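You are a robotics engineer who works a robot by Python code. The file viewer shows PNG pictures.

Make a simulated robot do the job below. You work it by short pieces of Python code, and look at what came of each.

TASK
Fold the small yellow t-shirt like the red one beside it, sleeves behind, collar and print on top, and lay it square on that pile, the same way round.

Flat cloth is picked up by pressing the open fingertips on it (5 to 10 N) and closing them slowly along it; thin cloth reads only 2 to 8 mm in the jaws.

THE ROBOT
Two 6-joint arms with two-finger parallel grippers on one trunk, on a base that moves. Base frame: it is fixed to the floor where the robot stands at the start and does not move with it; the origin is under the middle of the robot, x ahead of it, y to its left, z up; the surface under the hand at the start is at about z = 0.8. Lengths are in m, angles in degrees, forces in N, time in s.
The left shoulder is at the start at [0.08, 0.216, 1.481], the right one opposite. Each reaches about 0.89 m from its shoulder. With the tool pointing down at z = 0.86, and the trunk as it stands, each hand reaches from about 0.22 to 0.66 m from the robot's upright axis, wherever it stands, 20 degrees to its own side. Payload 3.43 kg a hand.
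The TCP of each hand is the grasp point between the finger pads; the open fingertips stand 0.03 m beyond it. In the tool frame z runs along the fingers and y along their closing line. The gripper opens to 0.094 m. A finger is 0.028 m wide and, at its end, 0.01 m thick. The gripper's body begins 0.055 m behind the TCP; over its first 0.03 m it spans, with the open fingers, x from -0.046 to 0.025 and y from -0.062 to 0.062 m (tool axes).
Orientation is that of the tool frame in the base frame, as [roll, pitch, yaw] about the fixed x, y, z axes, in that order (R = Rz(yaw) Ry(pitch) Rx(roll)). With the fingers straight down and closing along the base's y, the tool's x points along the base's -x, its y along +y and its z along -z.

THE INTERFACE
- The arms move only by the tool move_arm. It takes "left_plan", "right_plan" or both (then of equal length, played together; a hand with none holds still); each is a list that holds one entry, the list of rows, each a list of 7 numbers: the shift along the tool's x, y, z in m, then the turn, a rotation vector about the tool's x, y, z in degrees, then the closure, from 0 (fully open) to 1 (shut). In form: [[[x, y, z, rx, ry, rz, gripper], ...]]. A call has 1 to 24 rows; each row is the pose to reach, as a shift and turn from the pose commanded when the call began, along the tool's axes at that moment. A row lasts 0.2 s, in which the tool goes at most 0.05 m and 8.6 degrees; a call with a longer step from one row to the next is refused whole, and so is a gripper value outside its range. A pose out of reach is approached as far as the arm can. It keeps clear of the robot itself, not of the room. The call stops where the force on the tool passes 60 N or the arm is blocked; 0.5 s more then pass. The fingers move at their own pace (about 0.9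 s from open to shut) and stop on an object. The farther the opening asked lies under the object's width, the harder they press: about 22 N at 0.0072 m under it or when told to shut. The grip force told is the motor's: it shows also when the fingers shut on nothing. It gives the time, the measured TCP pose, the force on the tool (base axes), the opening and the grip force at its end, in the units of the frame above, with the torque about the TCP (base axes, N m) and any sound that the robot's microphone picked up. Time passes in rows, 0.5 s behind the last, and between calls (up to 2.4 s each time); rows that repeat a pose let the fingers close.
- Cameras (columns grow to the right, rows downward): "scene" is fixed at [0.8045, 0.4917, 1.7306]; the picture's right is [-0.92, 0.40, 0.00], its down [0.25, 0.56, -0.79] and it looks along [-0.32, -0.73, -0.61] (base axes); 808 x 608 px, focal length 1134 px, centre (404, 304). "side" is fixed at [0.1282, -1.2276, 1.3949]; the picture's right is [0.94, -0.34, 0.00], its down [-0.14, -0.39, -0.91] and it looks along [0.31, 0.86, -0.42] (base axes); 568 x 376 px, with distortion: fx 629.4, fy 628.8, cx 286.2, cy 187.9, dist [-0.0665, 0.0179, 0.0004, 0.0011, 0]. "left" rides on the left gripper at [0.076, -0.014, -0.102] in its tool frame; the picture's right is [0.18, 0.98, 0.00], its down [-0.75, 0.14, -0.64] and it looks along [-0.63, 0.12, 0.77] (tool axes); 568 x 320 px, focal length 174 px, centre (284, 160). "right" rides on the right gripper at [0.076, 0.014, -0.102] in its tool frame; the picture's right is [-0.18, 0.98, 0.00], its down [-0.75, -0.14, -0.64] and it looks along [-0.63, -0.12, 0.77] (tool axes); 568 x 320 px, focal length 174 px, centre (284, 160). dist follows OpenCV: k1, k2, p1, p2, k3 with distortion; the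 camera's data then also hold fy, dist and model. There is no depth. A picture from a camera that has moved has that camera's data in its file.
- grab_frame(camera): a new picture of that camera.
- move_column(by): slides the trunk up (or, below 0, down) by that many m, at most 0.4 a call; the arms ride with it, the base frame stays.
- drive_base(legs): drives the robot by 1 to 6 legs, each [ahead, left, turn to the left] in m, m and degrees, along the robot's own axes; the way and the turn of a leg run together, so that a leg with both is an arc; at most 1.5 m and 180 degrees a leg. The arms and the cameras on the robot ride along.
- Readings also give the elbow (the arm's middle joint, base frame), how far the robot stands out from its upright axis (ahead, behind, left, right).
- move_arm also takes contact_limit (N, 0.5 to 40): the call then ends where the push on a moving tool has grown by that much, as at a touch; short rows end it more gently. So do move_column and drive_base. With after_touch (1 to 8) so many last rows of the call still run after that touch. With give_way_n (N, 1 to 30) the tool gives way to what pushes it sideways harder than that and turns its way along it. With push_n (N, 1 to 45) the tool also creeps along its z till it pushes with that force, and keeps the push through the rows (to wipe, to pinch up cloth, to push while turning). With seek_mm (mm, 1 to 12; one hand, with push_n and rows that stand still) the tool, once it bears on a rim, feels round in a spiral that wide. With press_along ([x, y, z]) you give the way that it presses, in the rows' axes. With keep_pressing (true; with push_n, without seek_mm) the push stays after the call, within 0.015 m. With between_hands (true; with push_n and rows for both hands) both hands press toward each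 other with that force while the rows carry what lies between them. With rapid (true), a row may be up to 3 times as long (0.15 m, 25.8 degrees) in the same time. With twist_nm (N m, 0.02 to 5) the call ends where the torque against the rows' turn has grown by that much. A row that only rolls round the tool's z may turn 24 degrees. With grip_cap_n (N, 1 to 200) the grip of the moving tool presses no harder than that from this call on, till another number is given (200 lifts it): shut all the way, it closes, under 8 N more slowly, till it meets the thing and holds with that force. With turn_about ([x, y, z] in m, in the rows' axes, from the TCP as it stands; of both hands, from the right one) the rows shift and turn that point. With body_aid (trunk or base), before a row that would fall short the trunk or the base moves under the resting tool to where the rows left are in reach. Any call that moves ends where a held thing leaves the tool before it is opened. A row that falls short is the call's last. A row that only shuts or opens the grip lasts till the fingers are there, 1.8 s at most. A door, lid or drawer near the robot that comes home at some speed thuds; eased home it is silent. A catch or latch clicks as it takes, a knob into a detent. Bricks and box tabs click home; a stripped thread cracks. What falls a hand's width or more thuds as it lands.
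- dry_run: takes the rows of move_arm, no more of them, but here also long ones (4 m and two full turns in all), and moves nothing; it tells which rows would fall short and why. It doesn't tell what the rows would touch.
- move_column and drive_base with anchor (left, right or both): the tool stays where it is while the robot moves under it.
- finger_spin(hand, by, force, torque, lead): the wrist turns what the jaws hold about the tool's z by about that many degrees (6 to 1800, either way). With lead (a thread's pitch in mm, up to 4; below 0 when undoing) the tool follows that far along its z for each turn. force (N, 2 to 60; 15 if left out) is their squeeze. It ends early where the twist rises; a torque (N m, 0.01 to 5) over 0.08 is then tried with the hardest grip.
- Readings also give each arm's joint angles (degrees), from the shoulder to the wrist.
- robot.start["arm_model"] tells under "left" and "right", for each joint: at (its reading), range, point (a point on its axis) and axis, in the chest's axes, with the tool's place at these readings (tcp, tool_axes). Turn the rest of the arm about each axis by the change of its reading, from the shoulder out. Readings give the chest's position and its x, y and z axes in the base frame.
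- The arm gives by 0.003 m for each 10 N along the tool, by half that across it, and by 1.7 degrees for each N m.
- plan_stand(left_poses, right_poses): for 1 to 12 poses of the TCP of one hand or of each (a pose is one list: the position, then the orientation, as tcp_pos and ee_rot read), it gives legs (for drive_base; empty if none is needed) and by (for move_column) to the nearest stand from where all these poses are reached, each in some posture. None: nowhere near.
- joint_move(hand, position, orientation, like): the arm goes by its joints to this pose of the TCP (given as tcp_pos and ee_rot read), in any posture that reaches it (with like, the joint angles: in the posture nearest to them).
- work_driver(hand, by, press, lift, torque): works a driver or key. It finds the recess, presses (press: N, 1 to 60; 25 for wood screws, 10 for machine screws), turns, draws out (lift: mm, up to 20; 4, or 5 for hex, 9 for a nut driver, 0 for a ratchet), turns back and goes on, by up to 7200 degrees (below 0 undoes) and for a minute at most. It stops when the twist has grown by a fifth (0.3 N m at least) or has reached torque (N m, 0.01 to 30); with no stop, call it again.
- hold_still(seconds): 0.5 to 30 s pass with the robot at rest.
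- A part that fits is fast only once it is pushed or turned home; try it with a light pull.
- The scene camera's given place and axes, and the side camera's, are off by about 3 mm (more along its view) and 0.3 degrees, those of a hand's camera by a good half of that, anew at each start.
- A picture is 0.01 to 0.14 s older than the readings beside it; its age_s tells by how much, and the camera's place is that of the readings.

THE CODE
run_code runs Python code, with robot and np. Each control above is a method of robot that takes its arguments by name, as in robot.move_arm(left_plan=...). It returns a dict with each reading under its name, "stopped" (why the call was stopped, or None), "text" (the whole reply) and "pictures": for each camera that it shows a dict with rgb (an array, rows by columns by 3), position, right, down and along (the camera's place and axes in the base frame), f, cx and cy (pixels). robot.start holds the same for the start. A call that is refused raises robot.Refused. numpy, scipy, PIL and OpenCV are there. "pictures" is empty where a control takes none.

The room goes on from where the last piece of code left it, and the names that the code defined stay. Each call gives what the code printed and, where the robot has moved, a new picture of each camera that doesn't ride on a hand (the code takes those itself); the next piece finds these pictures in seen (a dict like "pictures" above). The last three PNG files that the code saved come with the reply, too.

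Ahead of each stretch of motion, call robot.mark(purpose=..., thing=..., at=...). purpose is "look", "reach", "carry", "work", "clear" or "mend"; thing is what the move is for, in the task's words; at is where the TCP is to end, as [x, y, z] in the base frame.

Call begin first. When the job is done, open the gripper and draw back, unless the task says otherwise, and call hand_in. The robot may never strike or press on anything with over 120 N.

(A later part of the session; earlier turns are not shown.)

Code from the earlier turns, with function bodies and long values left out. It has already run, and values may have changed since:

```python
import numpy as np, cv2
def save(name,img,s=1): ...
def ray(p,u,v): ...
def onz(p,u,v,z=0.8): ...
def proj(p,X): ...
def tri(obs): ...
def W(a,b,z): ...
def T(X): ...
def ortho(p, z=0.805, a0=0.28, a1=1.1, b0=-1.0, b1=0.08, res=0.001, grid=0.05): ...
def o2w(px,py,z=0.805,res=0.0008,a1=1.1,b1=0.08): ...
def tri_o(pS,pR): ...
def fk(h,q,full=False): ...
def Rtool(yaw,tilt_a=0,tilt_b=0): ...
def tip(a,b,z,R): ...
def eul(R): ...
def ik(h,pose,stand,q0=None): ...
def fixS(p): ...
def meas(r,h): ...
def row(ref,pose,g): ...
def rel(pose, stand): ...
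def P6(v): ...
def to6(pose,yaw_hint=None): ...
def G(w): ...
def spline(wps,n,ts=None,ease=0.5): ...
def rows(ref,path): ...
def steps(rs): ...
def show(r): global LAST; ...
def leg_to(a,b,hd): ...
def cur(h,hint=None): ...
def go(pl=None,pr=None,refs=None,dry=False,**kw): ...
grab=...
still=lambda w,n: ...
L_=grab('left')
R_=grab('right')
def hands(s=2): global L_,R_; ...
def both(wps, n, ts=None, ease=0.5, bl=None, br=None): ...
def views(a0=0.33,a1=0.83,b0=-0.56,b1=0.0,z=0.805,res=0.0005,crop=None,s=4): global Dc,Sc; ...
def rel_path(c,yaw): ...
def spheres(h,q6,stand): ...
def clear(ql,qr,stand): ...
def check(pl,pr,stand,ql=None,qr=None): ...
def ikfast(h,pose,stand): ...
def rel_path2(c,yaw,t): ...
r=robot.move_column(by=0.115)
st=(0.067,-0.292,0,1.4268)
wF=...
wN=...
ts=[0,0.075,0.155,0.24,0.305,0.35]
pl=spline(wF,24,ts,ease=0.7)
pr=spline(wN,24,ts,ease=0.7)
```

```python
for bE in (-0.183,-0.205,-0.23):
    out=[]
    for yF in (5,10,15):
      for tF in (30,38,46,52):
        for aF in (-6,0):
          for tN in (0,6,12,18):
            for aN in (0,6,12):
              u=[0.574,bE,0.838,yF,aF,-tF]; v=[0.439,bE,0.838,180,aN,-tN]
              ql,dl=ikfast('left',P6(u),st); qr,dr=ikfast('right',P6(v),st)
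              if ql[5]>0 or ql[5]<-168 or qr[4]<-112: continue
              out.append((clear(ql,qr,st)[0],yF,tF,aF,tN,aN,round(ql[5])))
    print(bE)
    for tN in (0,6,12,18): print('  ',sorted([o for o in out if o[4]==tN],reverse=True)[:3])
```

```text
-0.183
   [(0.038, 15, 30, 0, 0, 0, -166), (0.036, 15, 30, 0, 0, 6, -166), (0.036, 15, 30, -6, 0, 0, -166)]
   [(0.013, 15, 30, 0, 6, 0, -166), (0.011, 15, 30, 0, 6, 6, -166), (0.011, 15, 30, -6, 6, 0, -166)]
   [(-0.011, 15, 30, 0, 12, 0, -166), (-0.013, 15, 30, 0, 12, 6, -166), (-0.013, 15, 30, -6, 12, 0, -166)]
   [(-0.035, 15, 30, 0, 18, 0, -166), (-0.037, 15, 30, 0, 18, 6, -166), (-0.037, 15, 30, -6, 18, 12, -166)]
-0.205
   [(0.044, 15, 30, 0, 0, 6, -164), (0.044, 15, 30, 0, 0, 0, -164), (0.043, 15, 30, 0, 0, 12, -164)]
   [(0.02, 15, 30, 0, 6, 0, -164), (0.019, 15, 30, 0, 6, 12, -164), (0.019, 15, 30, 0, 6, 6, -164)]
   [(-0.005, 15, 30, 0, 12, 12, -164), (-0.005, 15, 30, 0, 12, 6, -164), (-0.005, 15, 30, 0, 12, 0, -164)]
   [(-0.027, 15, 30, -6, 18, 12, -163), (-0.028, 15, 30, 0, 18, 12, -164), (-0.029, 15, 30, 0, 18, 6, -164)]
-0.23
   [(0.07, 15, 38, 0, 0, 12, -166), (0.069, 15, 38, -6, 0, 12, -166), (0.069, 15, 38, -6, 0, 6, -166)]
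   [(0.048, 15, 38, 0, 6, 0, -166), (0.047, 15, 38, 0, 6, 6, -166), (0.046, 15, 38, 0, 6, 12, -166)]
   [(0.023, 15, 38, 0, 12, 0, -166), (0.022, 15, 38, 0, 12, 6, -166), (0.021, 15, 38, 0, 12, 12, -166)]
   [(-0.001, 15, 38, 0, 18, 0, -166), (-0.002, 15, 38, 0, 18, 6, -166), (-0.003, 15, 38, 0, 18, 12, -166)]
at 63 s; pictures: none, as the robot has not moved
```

```python
wF=[cur('left',0),[0.582,-0.485,0.96,0,3,-7,0],[0.581,-0.475,0.998,0,6,-15,0]]
wN=[cur('right',180),[0.447,-0.485,0.96,180,11,0,0],[0.446,-0.475,0.998,180,19,-2,0]]
pl=spline(wF,8,[0,1,2],ease=0.7); pr=spline(wN,8,[0,1,2],ease=0.7); pl[:,6]=0; pr[:,6]=0
for u,v in list(zip(pl,pr))[1::2]:
    ql,dl=ikfast('left',P6(u),st); qr,dr=ikfast('right',P6(v),st); print(ql.round(0),round(dl,3),qr.round(0),round(dr,3),clear(ql,qr,st))
robot.mark(purpose='work',thing='yellow t-shirt',at=W(0.574,-0.21,0.865).tolist())
r=go(pl,pr)
if r: hands(); views()
```

```text
[ -42.   41.   53.    1.  -92. -138.] 0.642 [  -5.   -9.  125.   -0. -110.    5.] 0.383 (0.034, 15, 19)
[ -42.   38.   65.    3.  -95. -138.] 0.615 [  -5.  -12.  132.   -1. -109.    5.] 0.349 (0.051, 24, 25)
[ -41.   34.   75.    6.  -97. -138.] 0.586 [  -8.  -14.  137.   -3. -108.    6.] 0.32 (0.058, 24, 25)
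[ -39.   32.   80.    8.  -98. -138.] 0.569 [ -10.  -14.  140.   -6. -107.    8.] 0.307 (0.062, 24, 25)
left max step (0.0143, 2.83)
right max step (0.0145, 2.99)
t 64.8 stopped None
left [0.581, -0.4749, 0.9991, -0.1591, 5.8245, -14.8648] F [-0.4, 0.6, -0.6] w 0.0073 f 4.7 q [-39.3, 32.1, 0.0, 80.1, 7.8, -98.0, -138.7]
right [0.4457, -0.4749, 0.9986, 179.9653, 19.0026, -1.9376] F [0.6, -1.4, -2.1] w 0.0068 f 2.8 q [-10.5, -14.1, 0.0, 139.6, -5.5, -107.0, 8.0]
left joints allow a turn about the tool's z of: [30.0, -310.0] | right joints allow a turn about the tool's z of: [160.0, -180.0] | trunk travel left (down, up): [-0.758, 0.082] | robot x, y, heading: [-0.0509, -0.2938, -22.9] | stands out: [0.6, 0.38, 0.36, 0.34] | chest position: [-0.0536, -0.2951, 1.4268]
at 65 s; pictures: scene, side, h.png, o1.png
```

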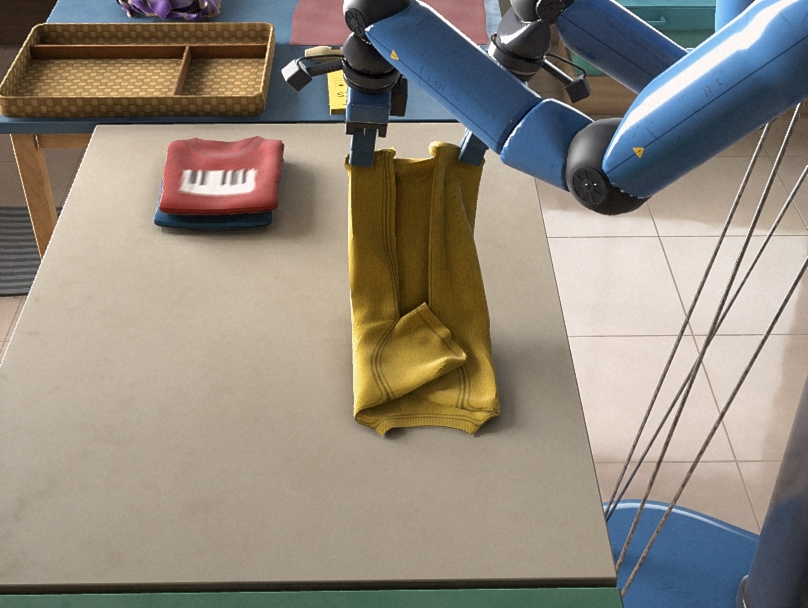

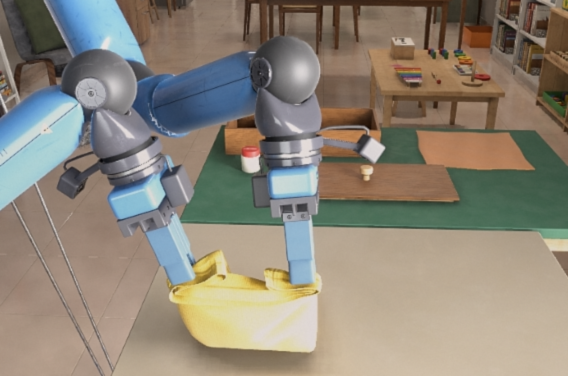

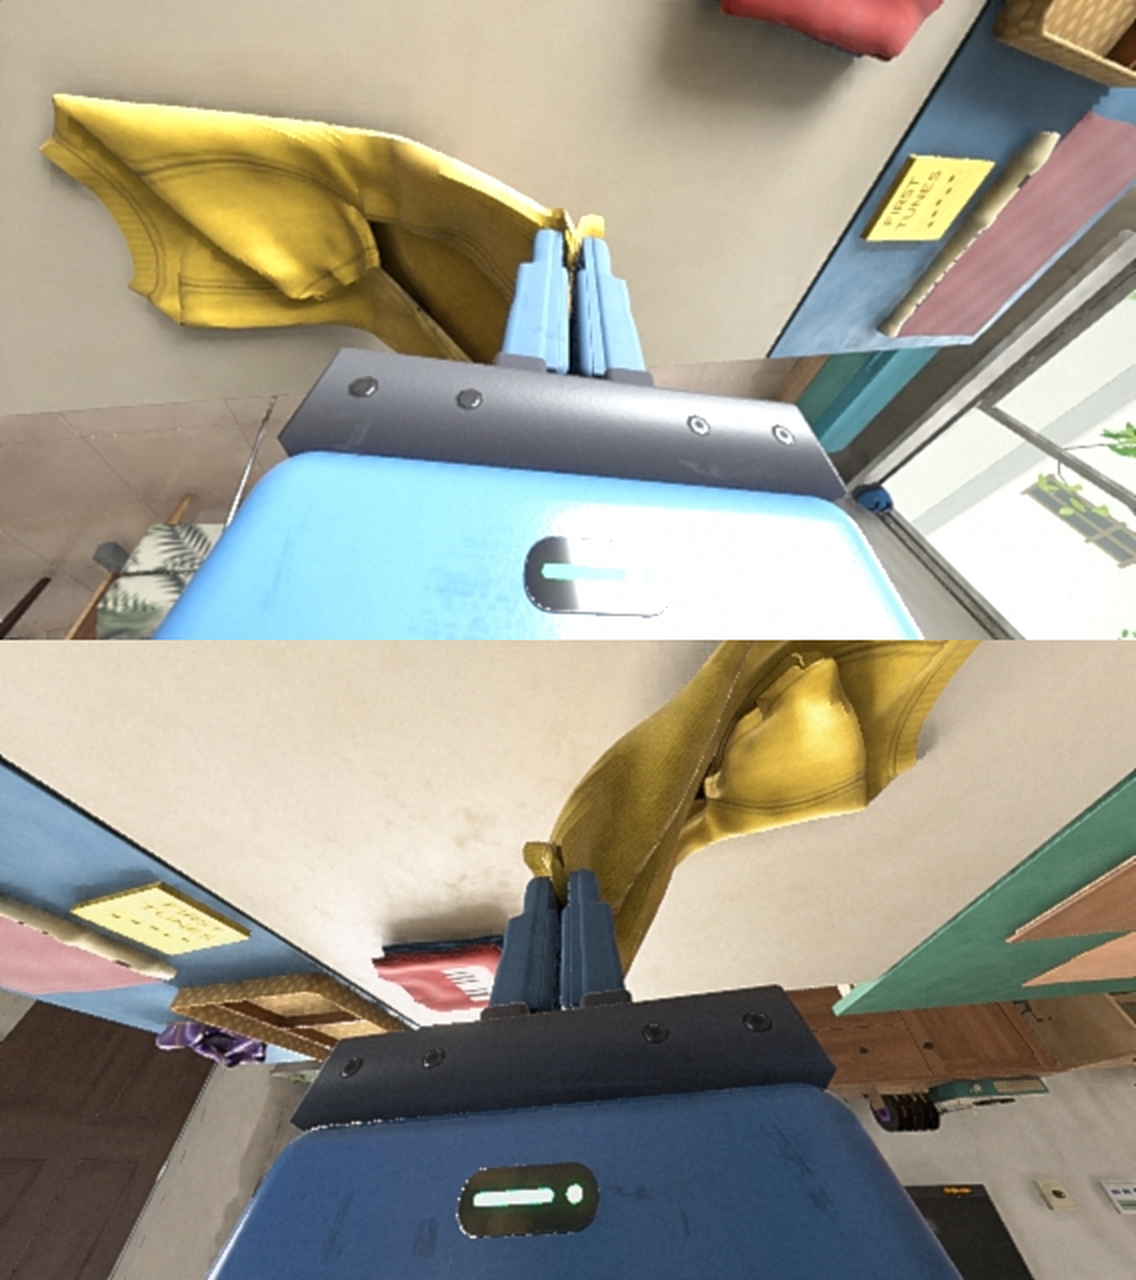

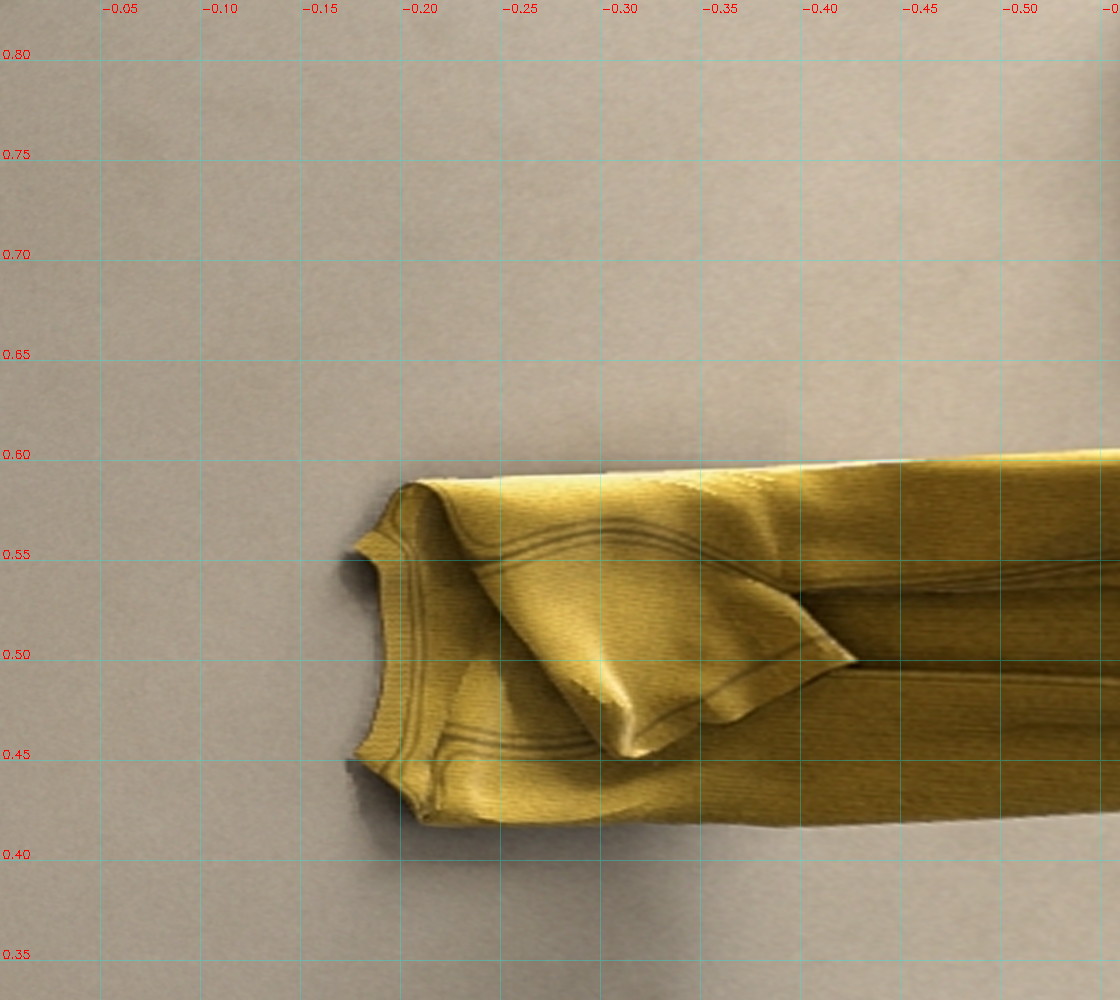

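```python
wF=[cur('left',0),[0.579,-0.41,0.982,2,6,-25,0],[0.576,-0.335,0.942,5,3,-33,0],[0.574,-0.277,0.888,8,0,-37,0],[0.573,-0.248,0.834,10,-1,-39,0]]
wN=[cur('right',180),[0.444,-0.41,0.982,180,21,-5,0],[0.441,-0.335,0.942,180,16,-9,0],[0.439,-0.277,0.888,180,9,-13,0],[0.438,-0.248,0.834,180,4,-16,0]]
ts=[0,0.07,0.155,0.235,0.30]
pl=spline(wF,20,ts,ease=0.8); pr=spline(wN,20,ts,ease=0.8); pl[:,6]=0; pr[:,6]=0
for u,v in list(zip(pl,pr))[1::3]:
    ql,dl=ikfast('left',P6(u),st); qr,dr=ikfast('right',P6(v),st); print(ql.round(0),round(dl,3),qr.round(0),round(dr,3),clear(ql,qr,st))
robot.mark(purpose='work',thing='yellow t-shirt',at=P6(pl[-1])[0].tolist())
r=go(pl,pr)
if r: hands(); views(z=0.815)
```

```text
[ -38.   30.   83.   10.  -98. -139.] 0.559 [ -14.  -15.  139.   -7. -106.   11.] 0.308 (0.065, 14, 38)
[ -33.   24.   90.   16.  -96. -142.] 0.535 [ -24.  -14.  137.  -13. -105.   19.] 0.322 (0.066, 14, 38)
[ -24.   17.   94.   24.  -93. -147.] 0.518 [ -36.  -10.  129.  -18. -106.   29.] 0.36 (0.064, 14, 38)
[ -15.   13.   91.   32.  -92. -154.] 0.529 [ -44.   -3.  116.  -18. -109.   37.] 0.423 (0.056, 13, 38)
[  -8.   12.   84.   36.  -90. -162.] 0.555 [ -48.    4.  101.  -16. -108.   43.] 0.491 (0.04, 13, 19)
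[  -4.   12.   76.   38.  -87. -168.] 0.581 [ -49.    9.   89.  -15. -105.   46.] 0.539 (0.021, 13, 19)
[  -3.   13.   72.   39.  -85. -171.] 0.595 [ -50.   11.   82.  -14. -103.   48.] 0.562 (0.014, 13, 19)
left max step (0.0228, 2.43)
right max step (0.0222, 2.18)
t 69.2 stopped None
left [0.5733, -0.2473, 0.834, 10.0892, -0.8208, -39.1385] F [-0.1, 0.6, 1.1] w 0.007 f 3.5 q [-2.9, 13.0, 0.0, 71.8, 39.3, -84.9, -170.6]
right [0.4382, -0.2484, 0.8339, -179.6943, 4.3414, -16.0479] F [-0.6, 1.0, 1.0] w 0.0068 f 2.9 q [-49.8, 11.1, 0.0, 82.1, -13.9, -102.4, 47.5]
left joints allow a turn about the tool's z of: [0.0, -340.0] | right joints allow a turn about the tool's z of: [120.0, -220.0] | trunk travel left (down, up): [-0.758, 0.082] | robot x, y, heading: [-0.0509, -0.2938, -22.9] | stands out: [0.61, 0.38, 0.36, 0.34] | chest position: [-0.0533, -0.2947, 1.4269]
at 69 s; pictures: scene, side, h.png, o1.png
```

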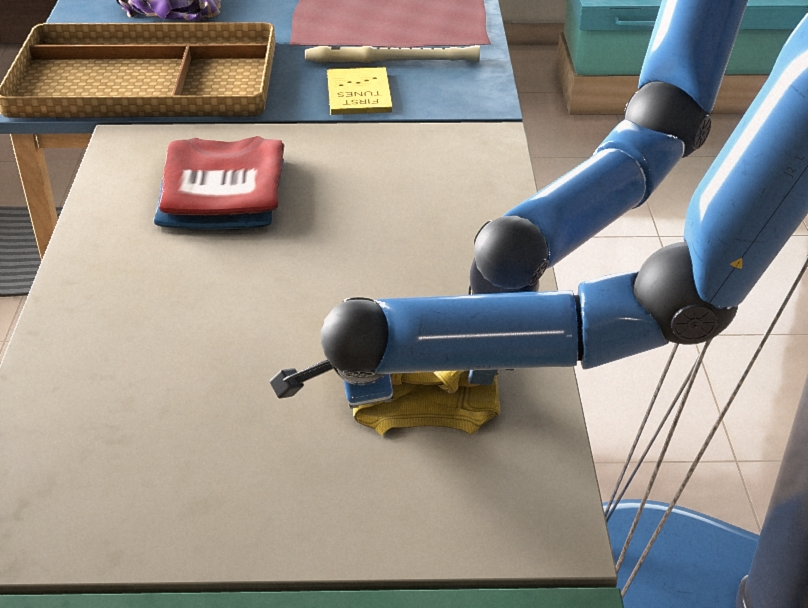

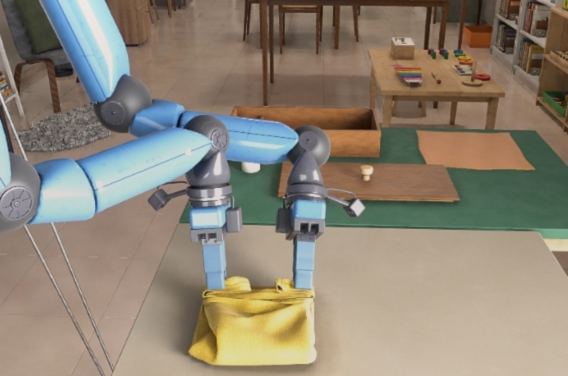

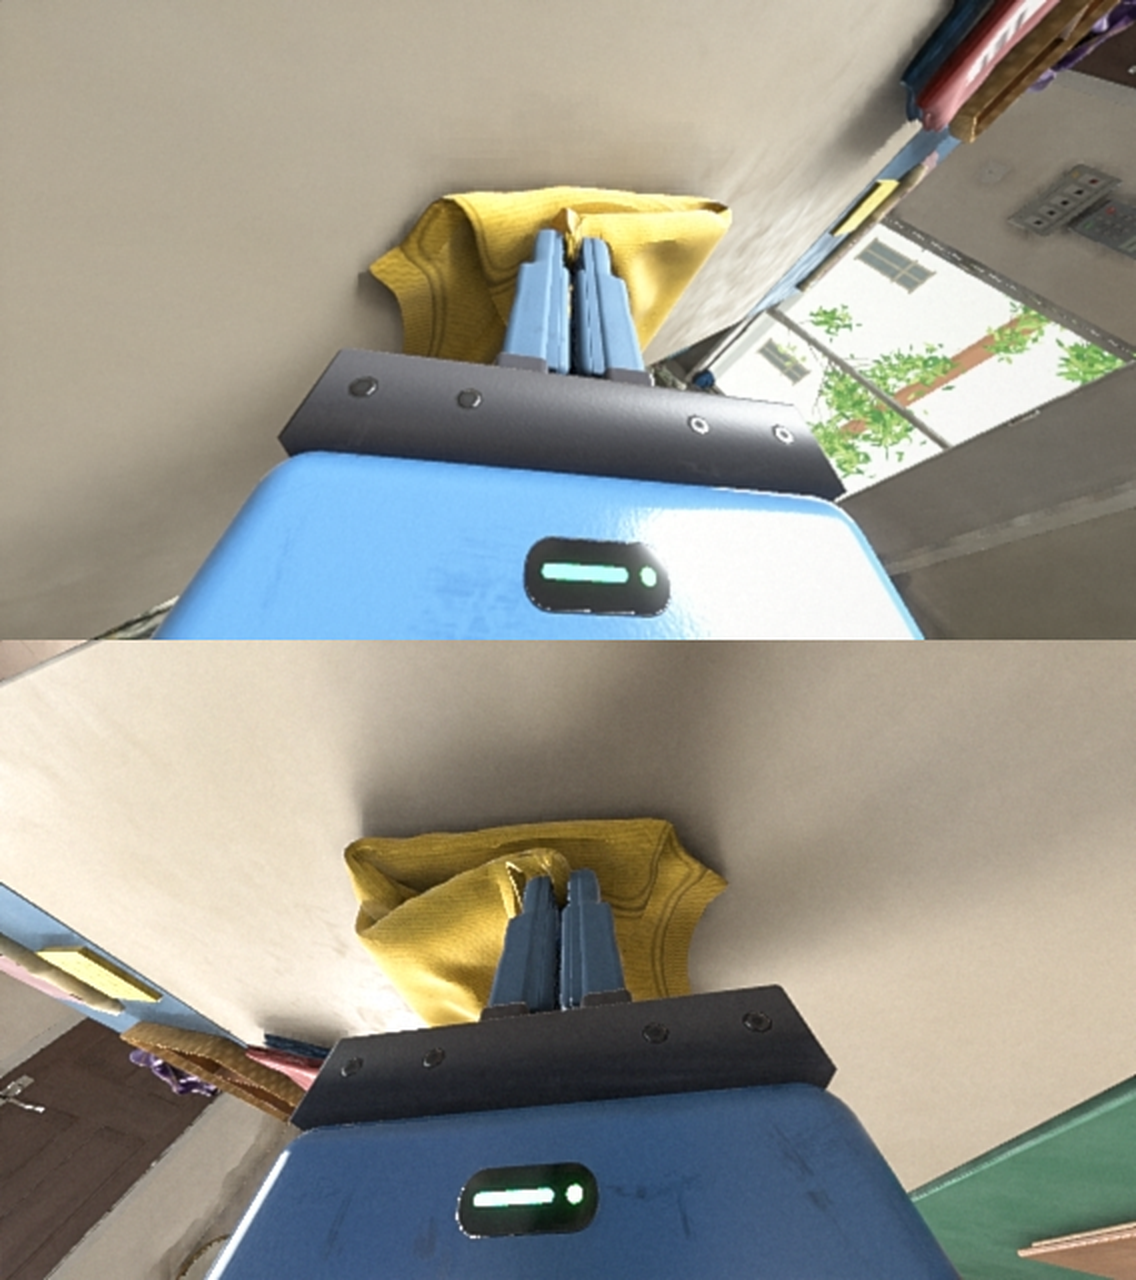

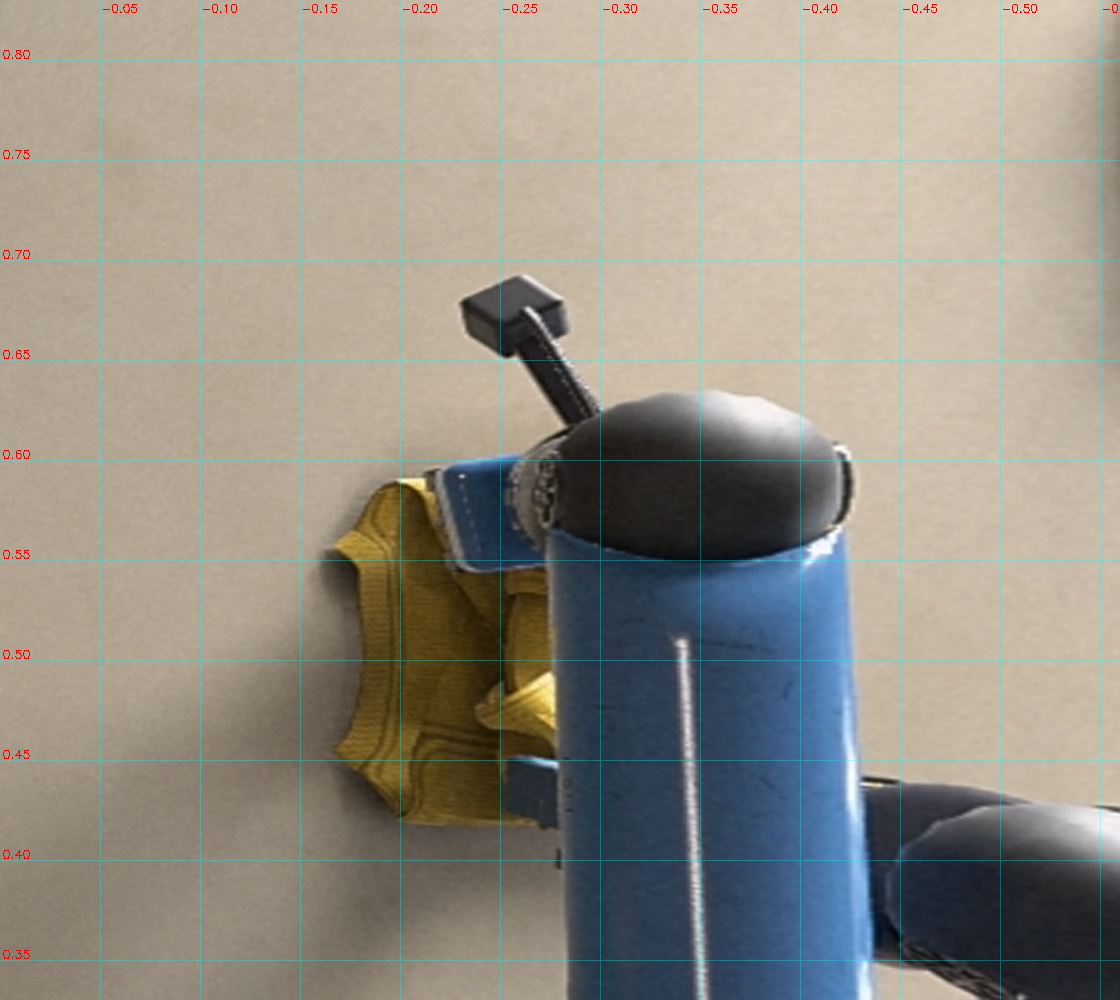

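```python
save('d.png',Dc['rgb'][255:376,170:340],8)
save('z.png',np.hstack([L_['rgb'][60:200,170:390],R_['rgb'][60:200,160:380]]),4)
save('o2.png',np.hstack([ortho(L_,z=0.82,a0=0.36,a1=0.66,b0=-0.47,b1=-0.15,res=0.0005),ortho(R_,z=0.82,a0=0.36,a1=0.66,b0=-0.47,b1=-0.15,res=0.0005),ortho(Dc,z=0.82,a0=0.36,a1=0.66,b0=-0.47,b1=-0.15,res=0.0005)]))
```

```text
at 69 s; pictures: d.png, z.png, o2.png
```

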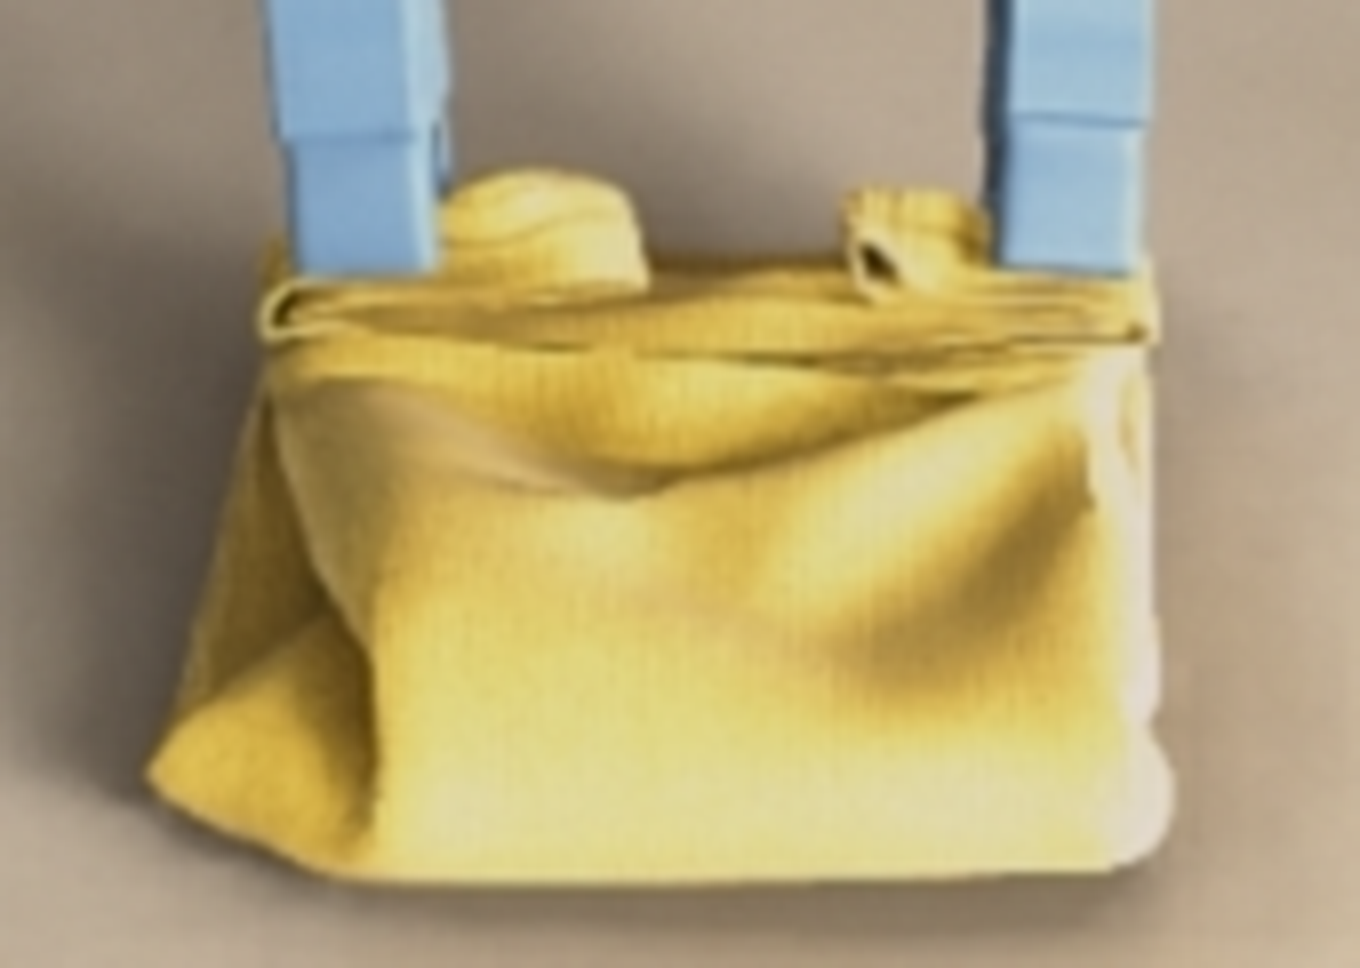

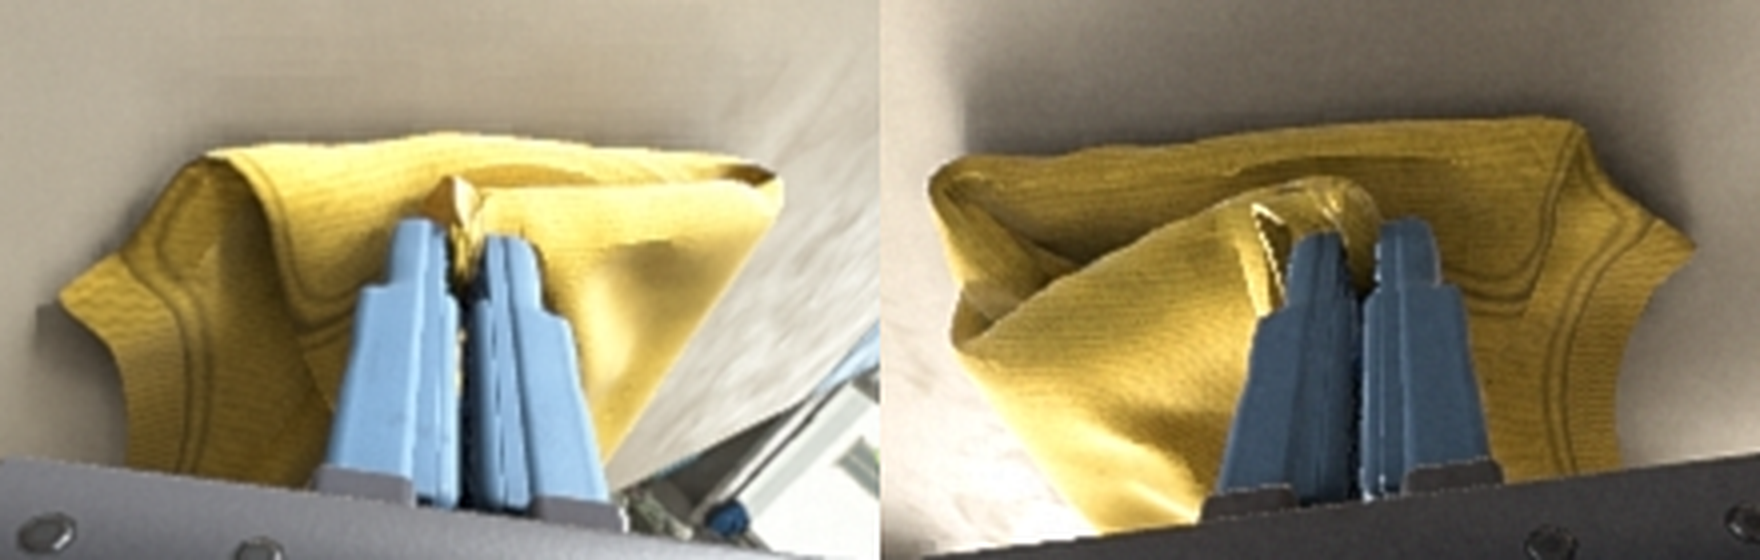

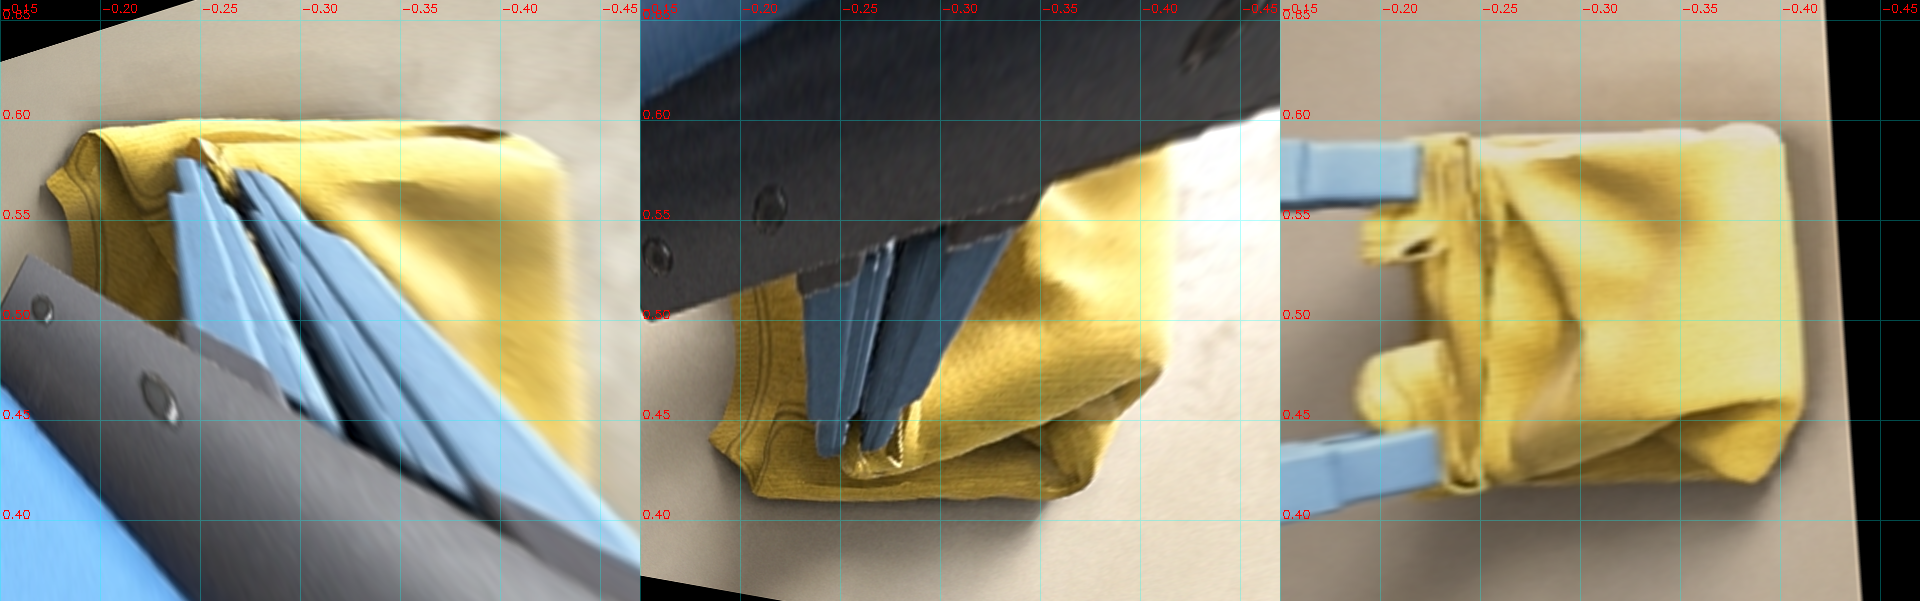

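```python
pl=np.array([[0.573,-0.242,0.833,12,-1,-38,0],[0.573,-0.237,0.833,13,-1,-37,0],[0.573,-0.233,0.836,14,-1,-36,0.018],[0.573,-0.229,0.839,15,-1,-35,0.028],[0.573,-0.227,0.84,15,-1,-35,0.028],[0.574,-0.219,0.848,16,-1,-34,0.028],[0.575,-0.212,0.861,18,-1,-32,0.028],[0.577,-0.21,0.878,21,0,-30,0.028],[0.58,-0.215,0.897,24,1,-28,0.028]])
pr=np.array([[0.437,-0.242,0.833,180,4,-14,0],[0.435,-0.237,0.833,180,4,-12,0],[0.435,-0.233,0.835,180,4,-10,0.018],[0.435,-0.229,0.837,180,4,-8,0.028],[0.435,-0.227,0.838,180,4,-7,0.028],[0.435,-0.222,0.847,180,5,-5,0.028],[0.435,-0.219,0.86,180,6,-2,0.028],[0.435,-0.222,0.877,180,8,1,0.028],[0.435,-0.235,0.895,180,10,3,0.028]])
for u,v in list(zip(pl,pr)):
    ql,dl=ikfast('left',P6(u),st); qr,dr=ikfast('right',P6(v),st); print(ql.round(0),round(dl,3),qr.round(0),round(dr,3),clear(ql,qr,st))
robot.mark(purpose='clear',thing='yellow t-shirt',at=P6(pl[-1])[0].tolist())
r=go(pl,pr)
if r:
    hands(); Dc=grab('side'); save('d.png',Dc['rgb'][255:376,170:340],8)
    save('o2.png',np.hstack([ortho(L_,z=0.82,a0=0.36,a1=0.66,b0=-0.47,b1=-0.15,res=0.0005),ortho(R_,z=0.82,a0=0.36,a1=0.66,b0=-0.47,b1=-0.15,res=0.0005),ortho(Dc,z=0.82,a0=0.36,a1=0.66,b0=-0.47,b1=-0.15,res=0.0005)]))
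```

```text
[  -3.   13.   72.   38.  -85. -168.] 0.594 [ -50.   11.   83.  -12. -101.   48.] 0.56 (0.018, 13, 19)
[  -3.   13.   73.   37.  -86. -167.] 0.592 [ -50.   10.   84.  -11. -100.   48.] 0.556 (0.022, 13, 19)
[  -2.   13.   74.   36.  -87. -166.] 0.588 [ -49.   10.   85.  -10. -100.   48.] 0.551 (0.026, 13, 19)
[  -2.   13.   75.   35.  -88. -164.] 0.585 [-49.   9.  87.  -8. -99.  48.] 0.547 (0.031, 13, 19)
[  -2.   12.   75.   35.  -88. -164.] 0.584 [-49.   9.  87.  -8. -99.  48.] 0.544 (0.034, 13, 19)
[  -2.   12.   77.   34.  -90. -163.] 0.578 [-49.   8.  90.  -7. -98.  48.] 0.534 (0.041, 13, 19)
[  -1.   12.   81.   32.  -93. -159.] 0.567 [-48.   7.  94.  -6. -98.  47.] 0.518 (0.052, 12, 19)
[  -2.   12.   85.   30.  -95. -154.] 0.552 [-48.   4. 100.  -5. -98.  47.] 0.495 (0.055, 13, 38)
[  -4.   12.   89.   28.  -97. -148.] 0.538 [-46.   1. 106.  -5. -98.  45.] 0.469 (0.059, 13, 38)
left max step (0.0205, 3.53)
right max step (0.0227, 3.6)
t 71.6 stopped None
left [0.5795, -0.2156, 0.8966, 23.9235, 1.0111, -27.8057] F [-0.7, 0.3, 0.1] w 0.0281 f 0.2 q [-3.8, 12.0, 0.0, 89.1, 27.9, -97.1, -147.7]
right [0.435, -0.235, 0.8955, 179.5686, 9.9276, 2.9944] F [0.9, -0.5, -1.2] w 0.0278 f 0.1 q [-46.4, 1.5, 0.0, 106.1, -5.1, -98.6, 45.6]
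left joints allow a turn about the tool's z of: [20.0, -320.0] | right joints allow a turn about the tool's z of: [120.0, -210.0] | trunk travel left (down, up): [-0.758, 0.082] | robot x, y, heading: [-0.0509, -0.2938, -22.9] | stands out: [0.6, 0.38, 0.36, 0.34] | chest position: [-0.0532, -0.2947, 1.4268]
at 72 s; pictures: scene, side, h.png, d.png, o2.png
```

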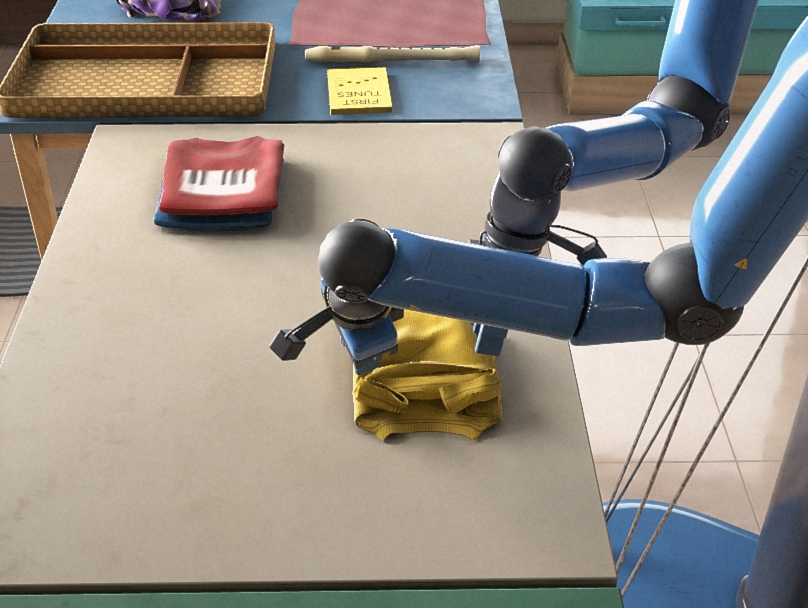

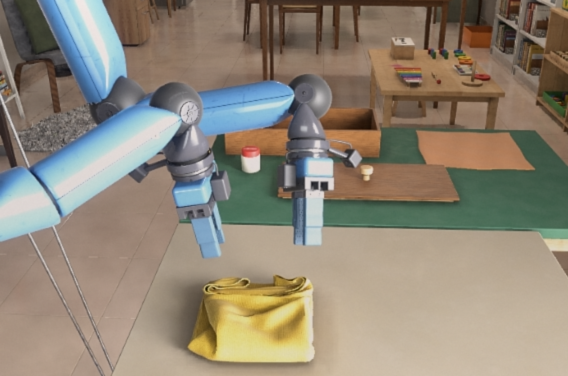

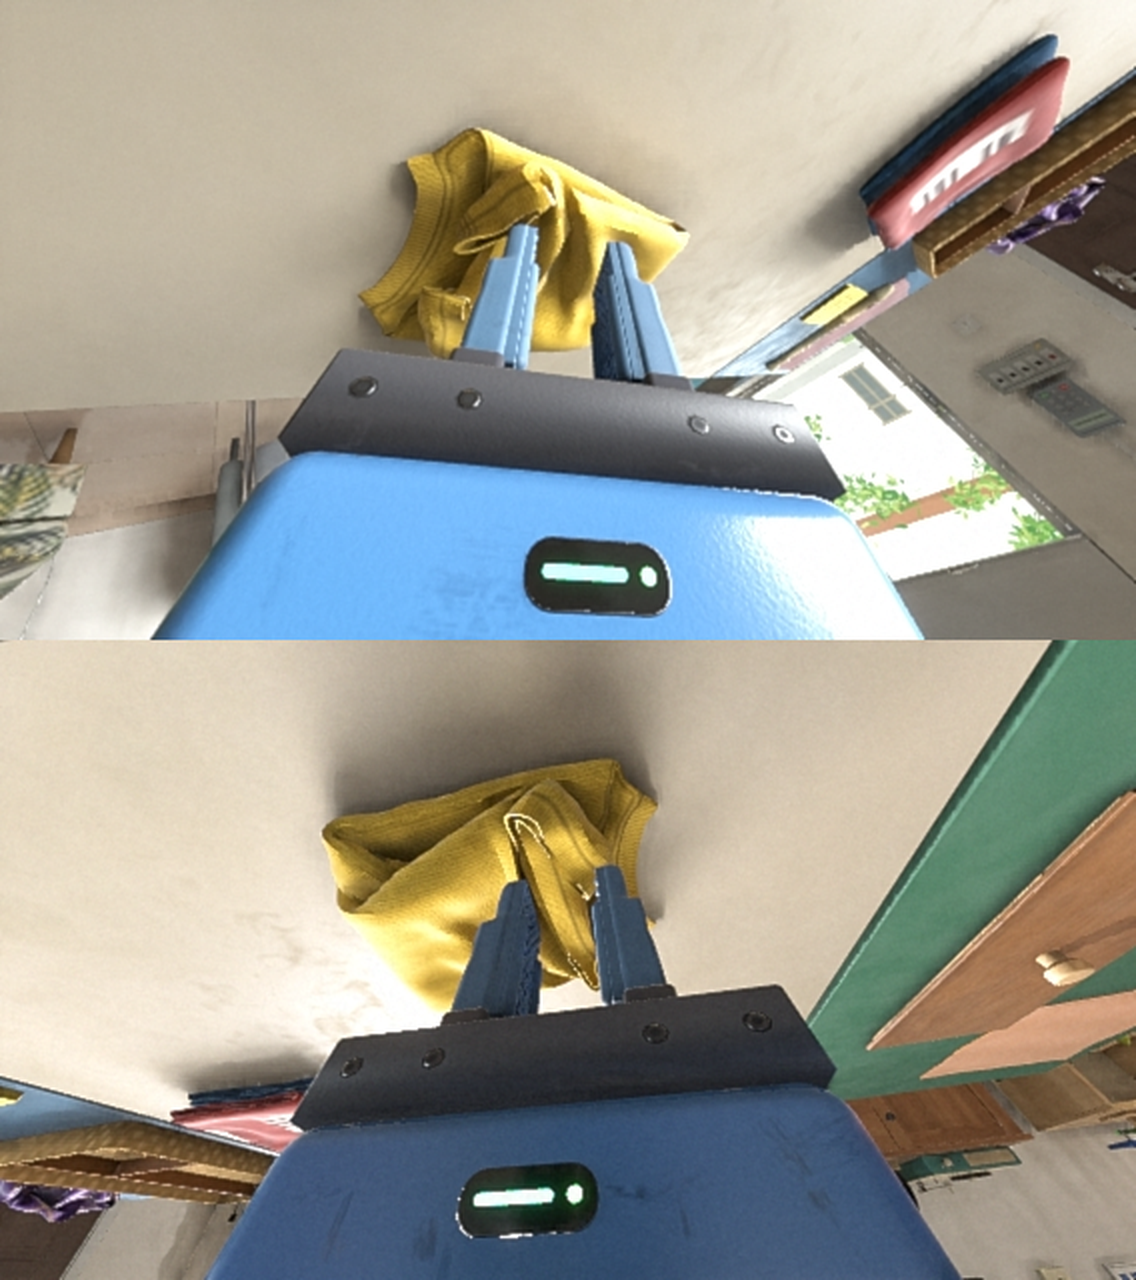

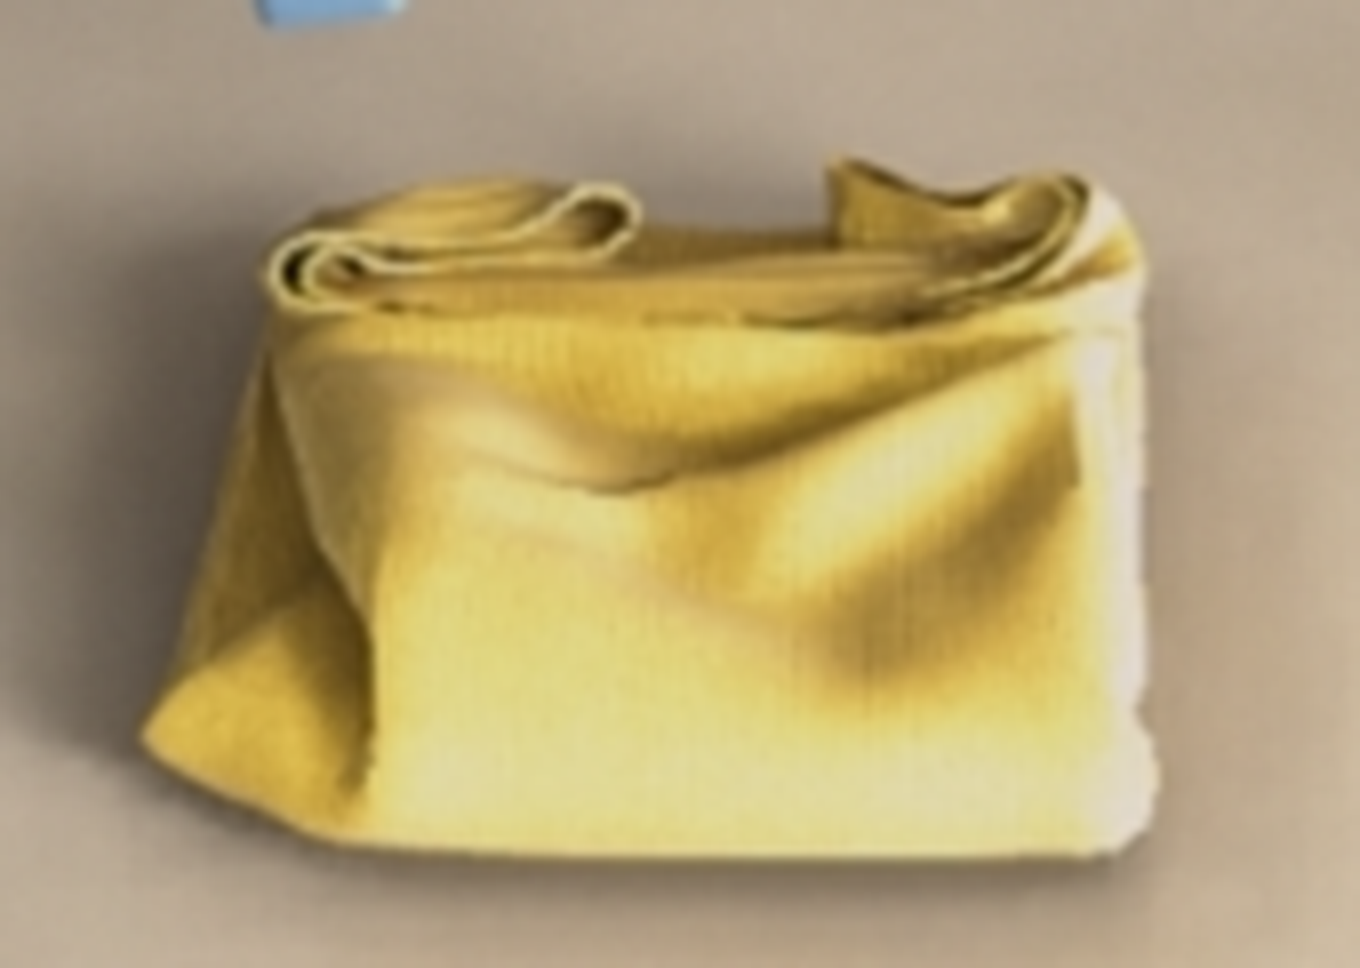

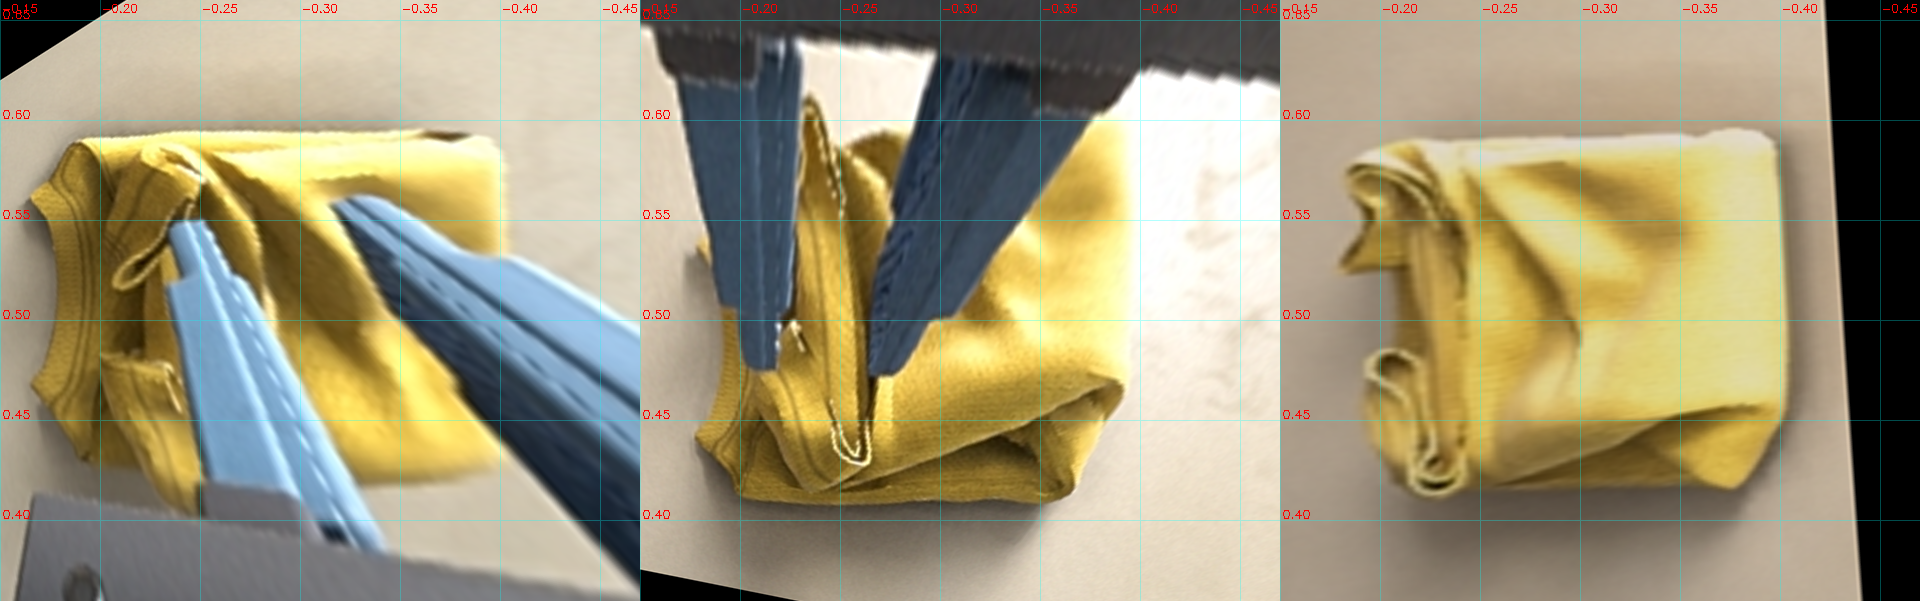

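```python
Sc=grab('scene'); save('c.png',Sc['rgb'][300:460,335:525],8)
save('z.png',np.hstack([L_['rgb'][50:200,170:360],R_['rgb'][45:195,150:340]]),5)
```

```text
at 72 s; pictures: c.png, z.png
```

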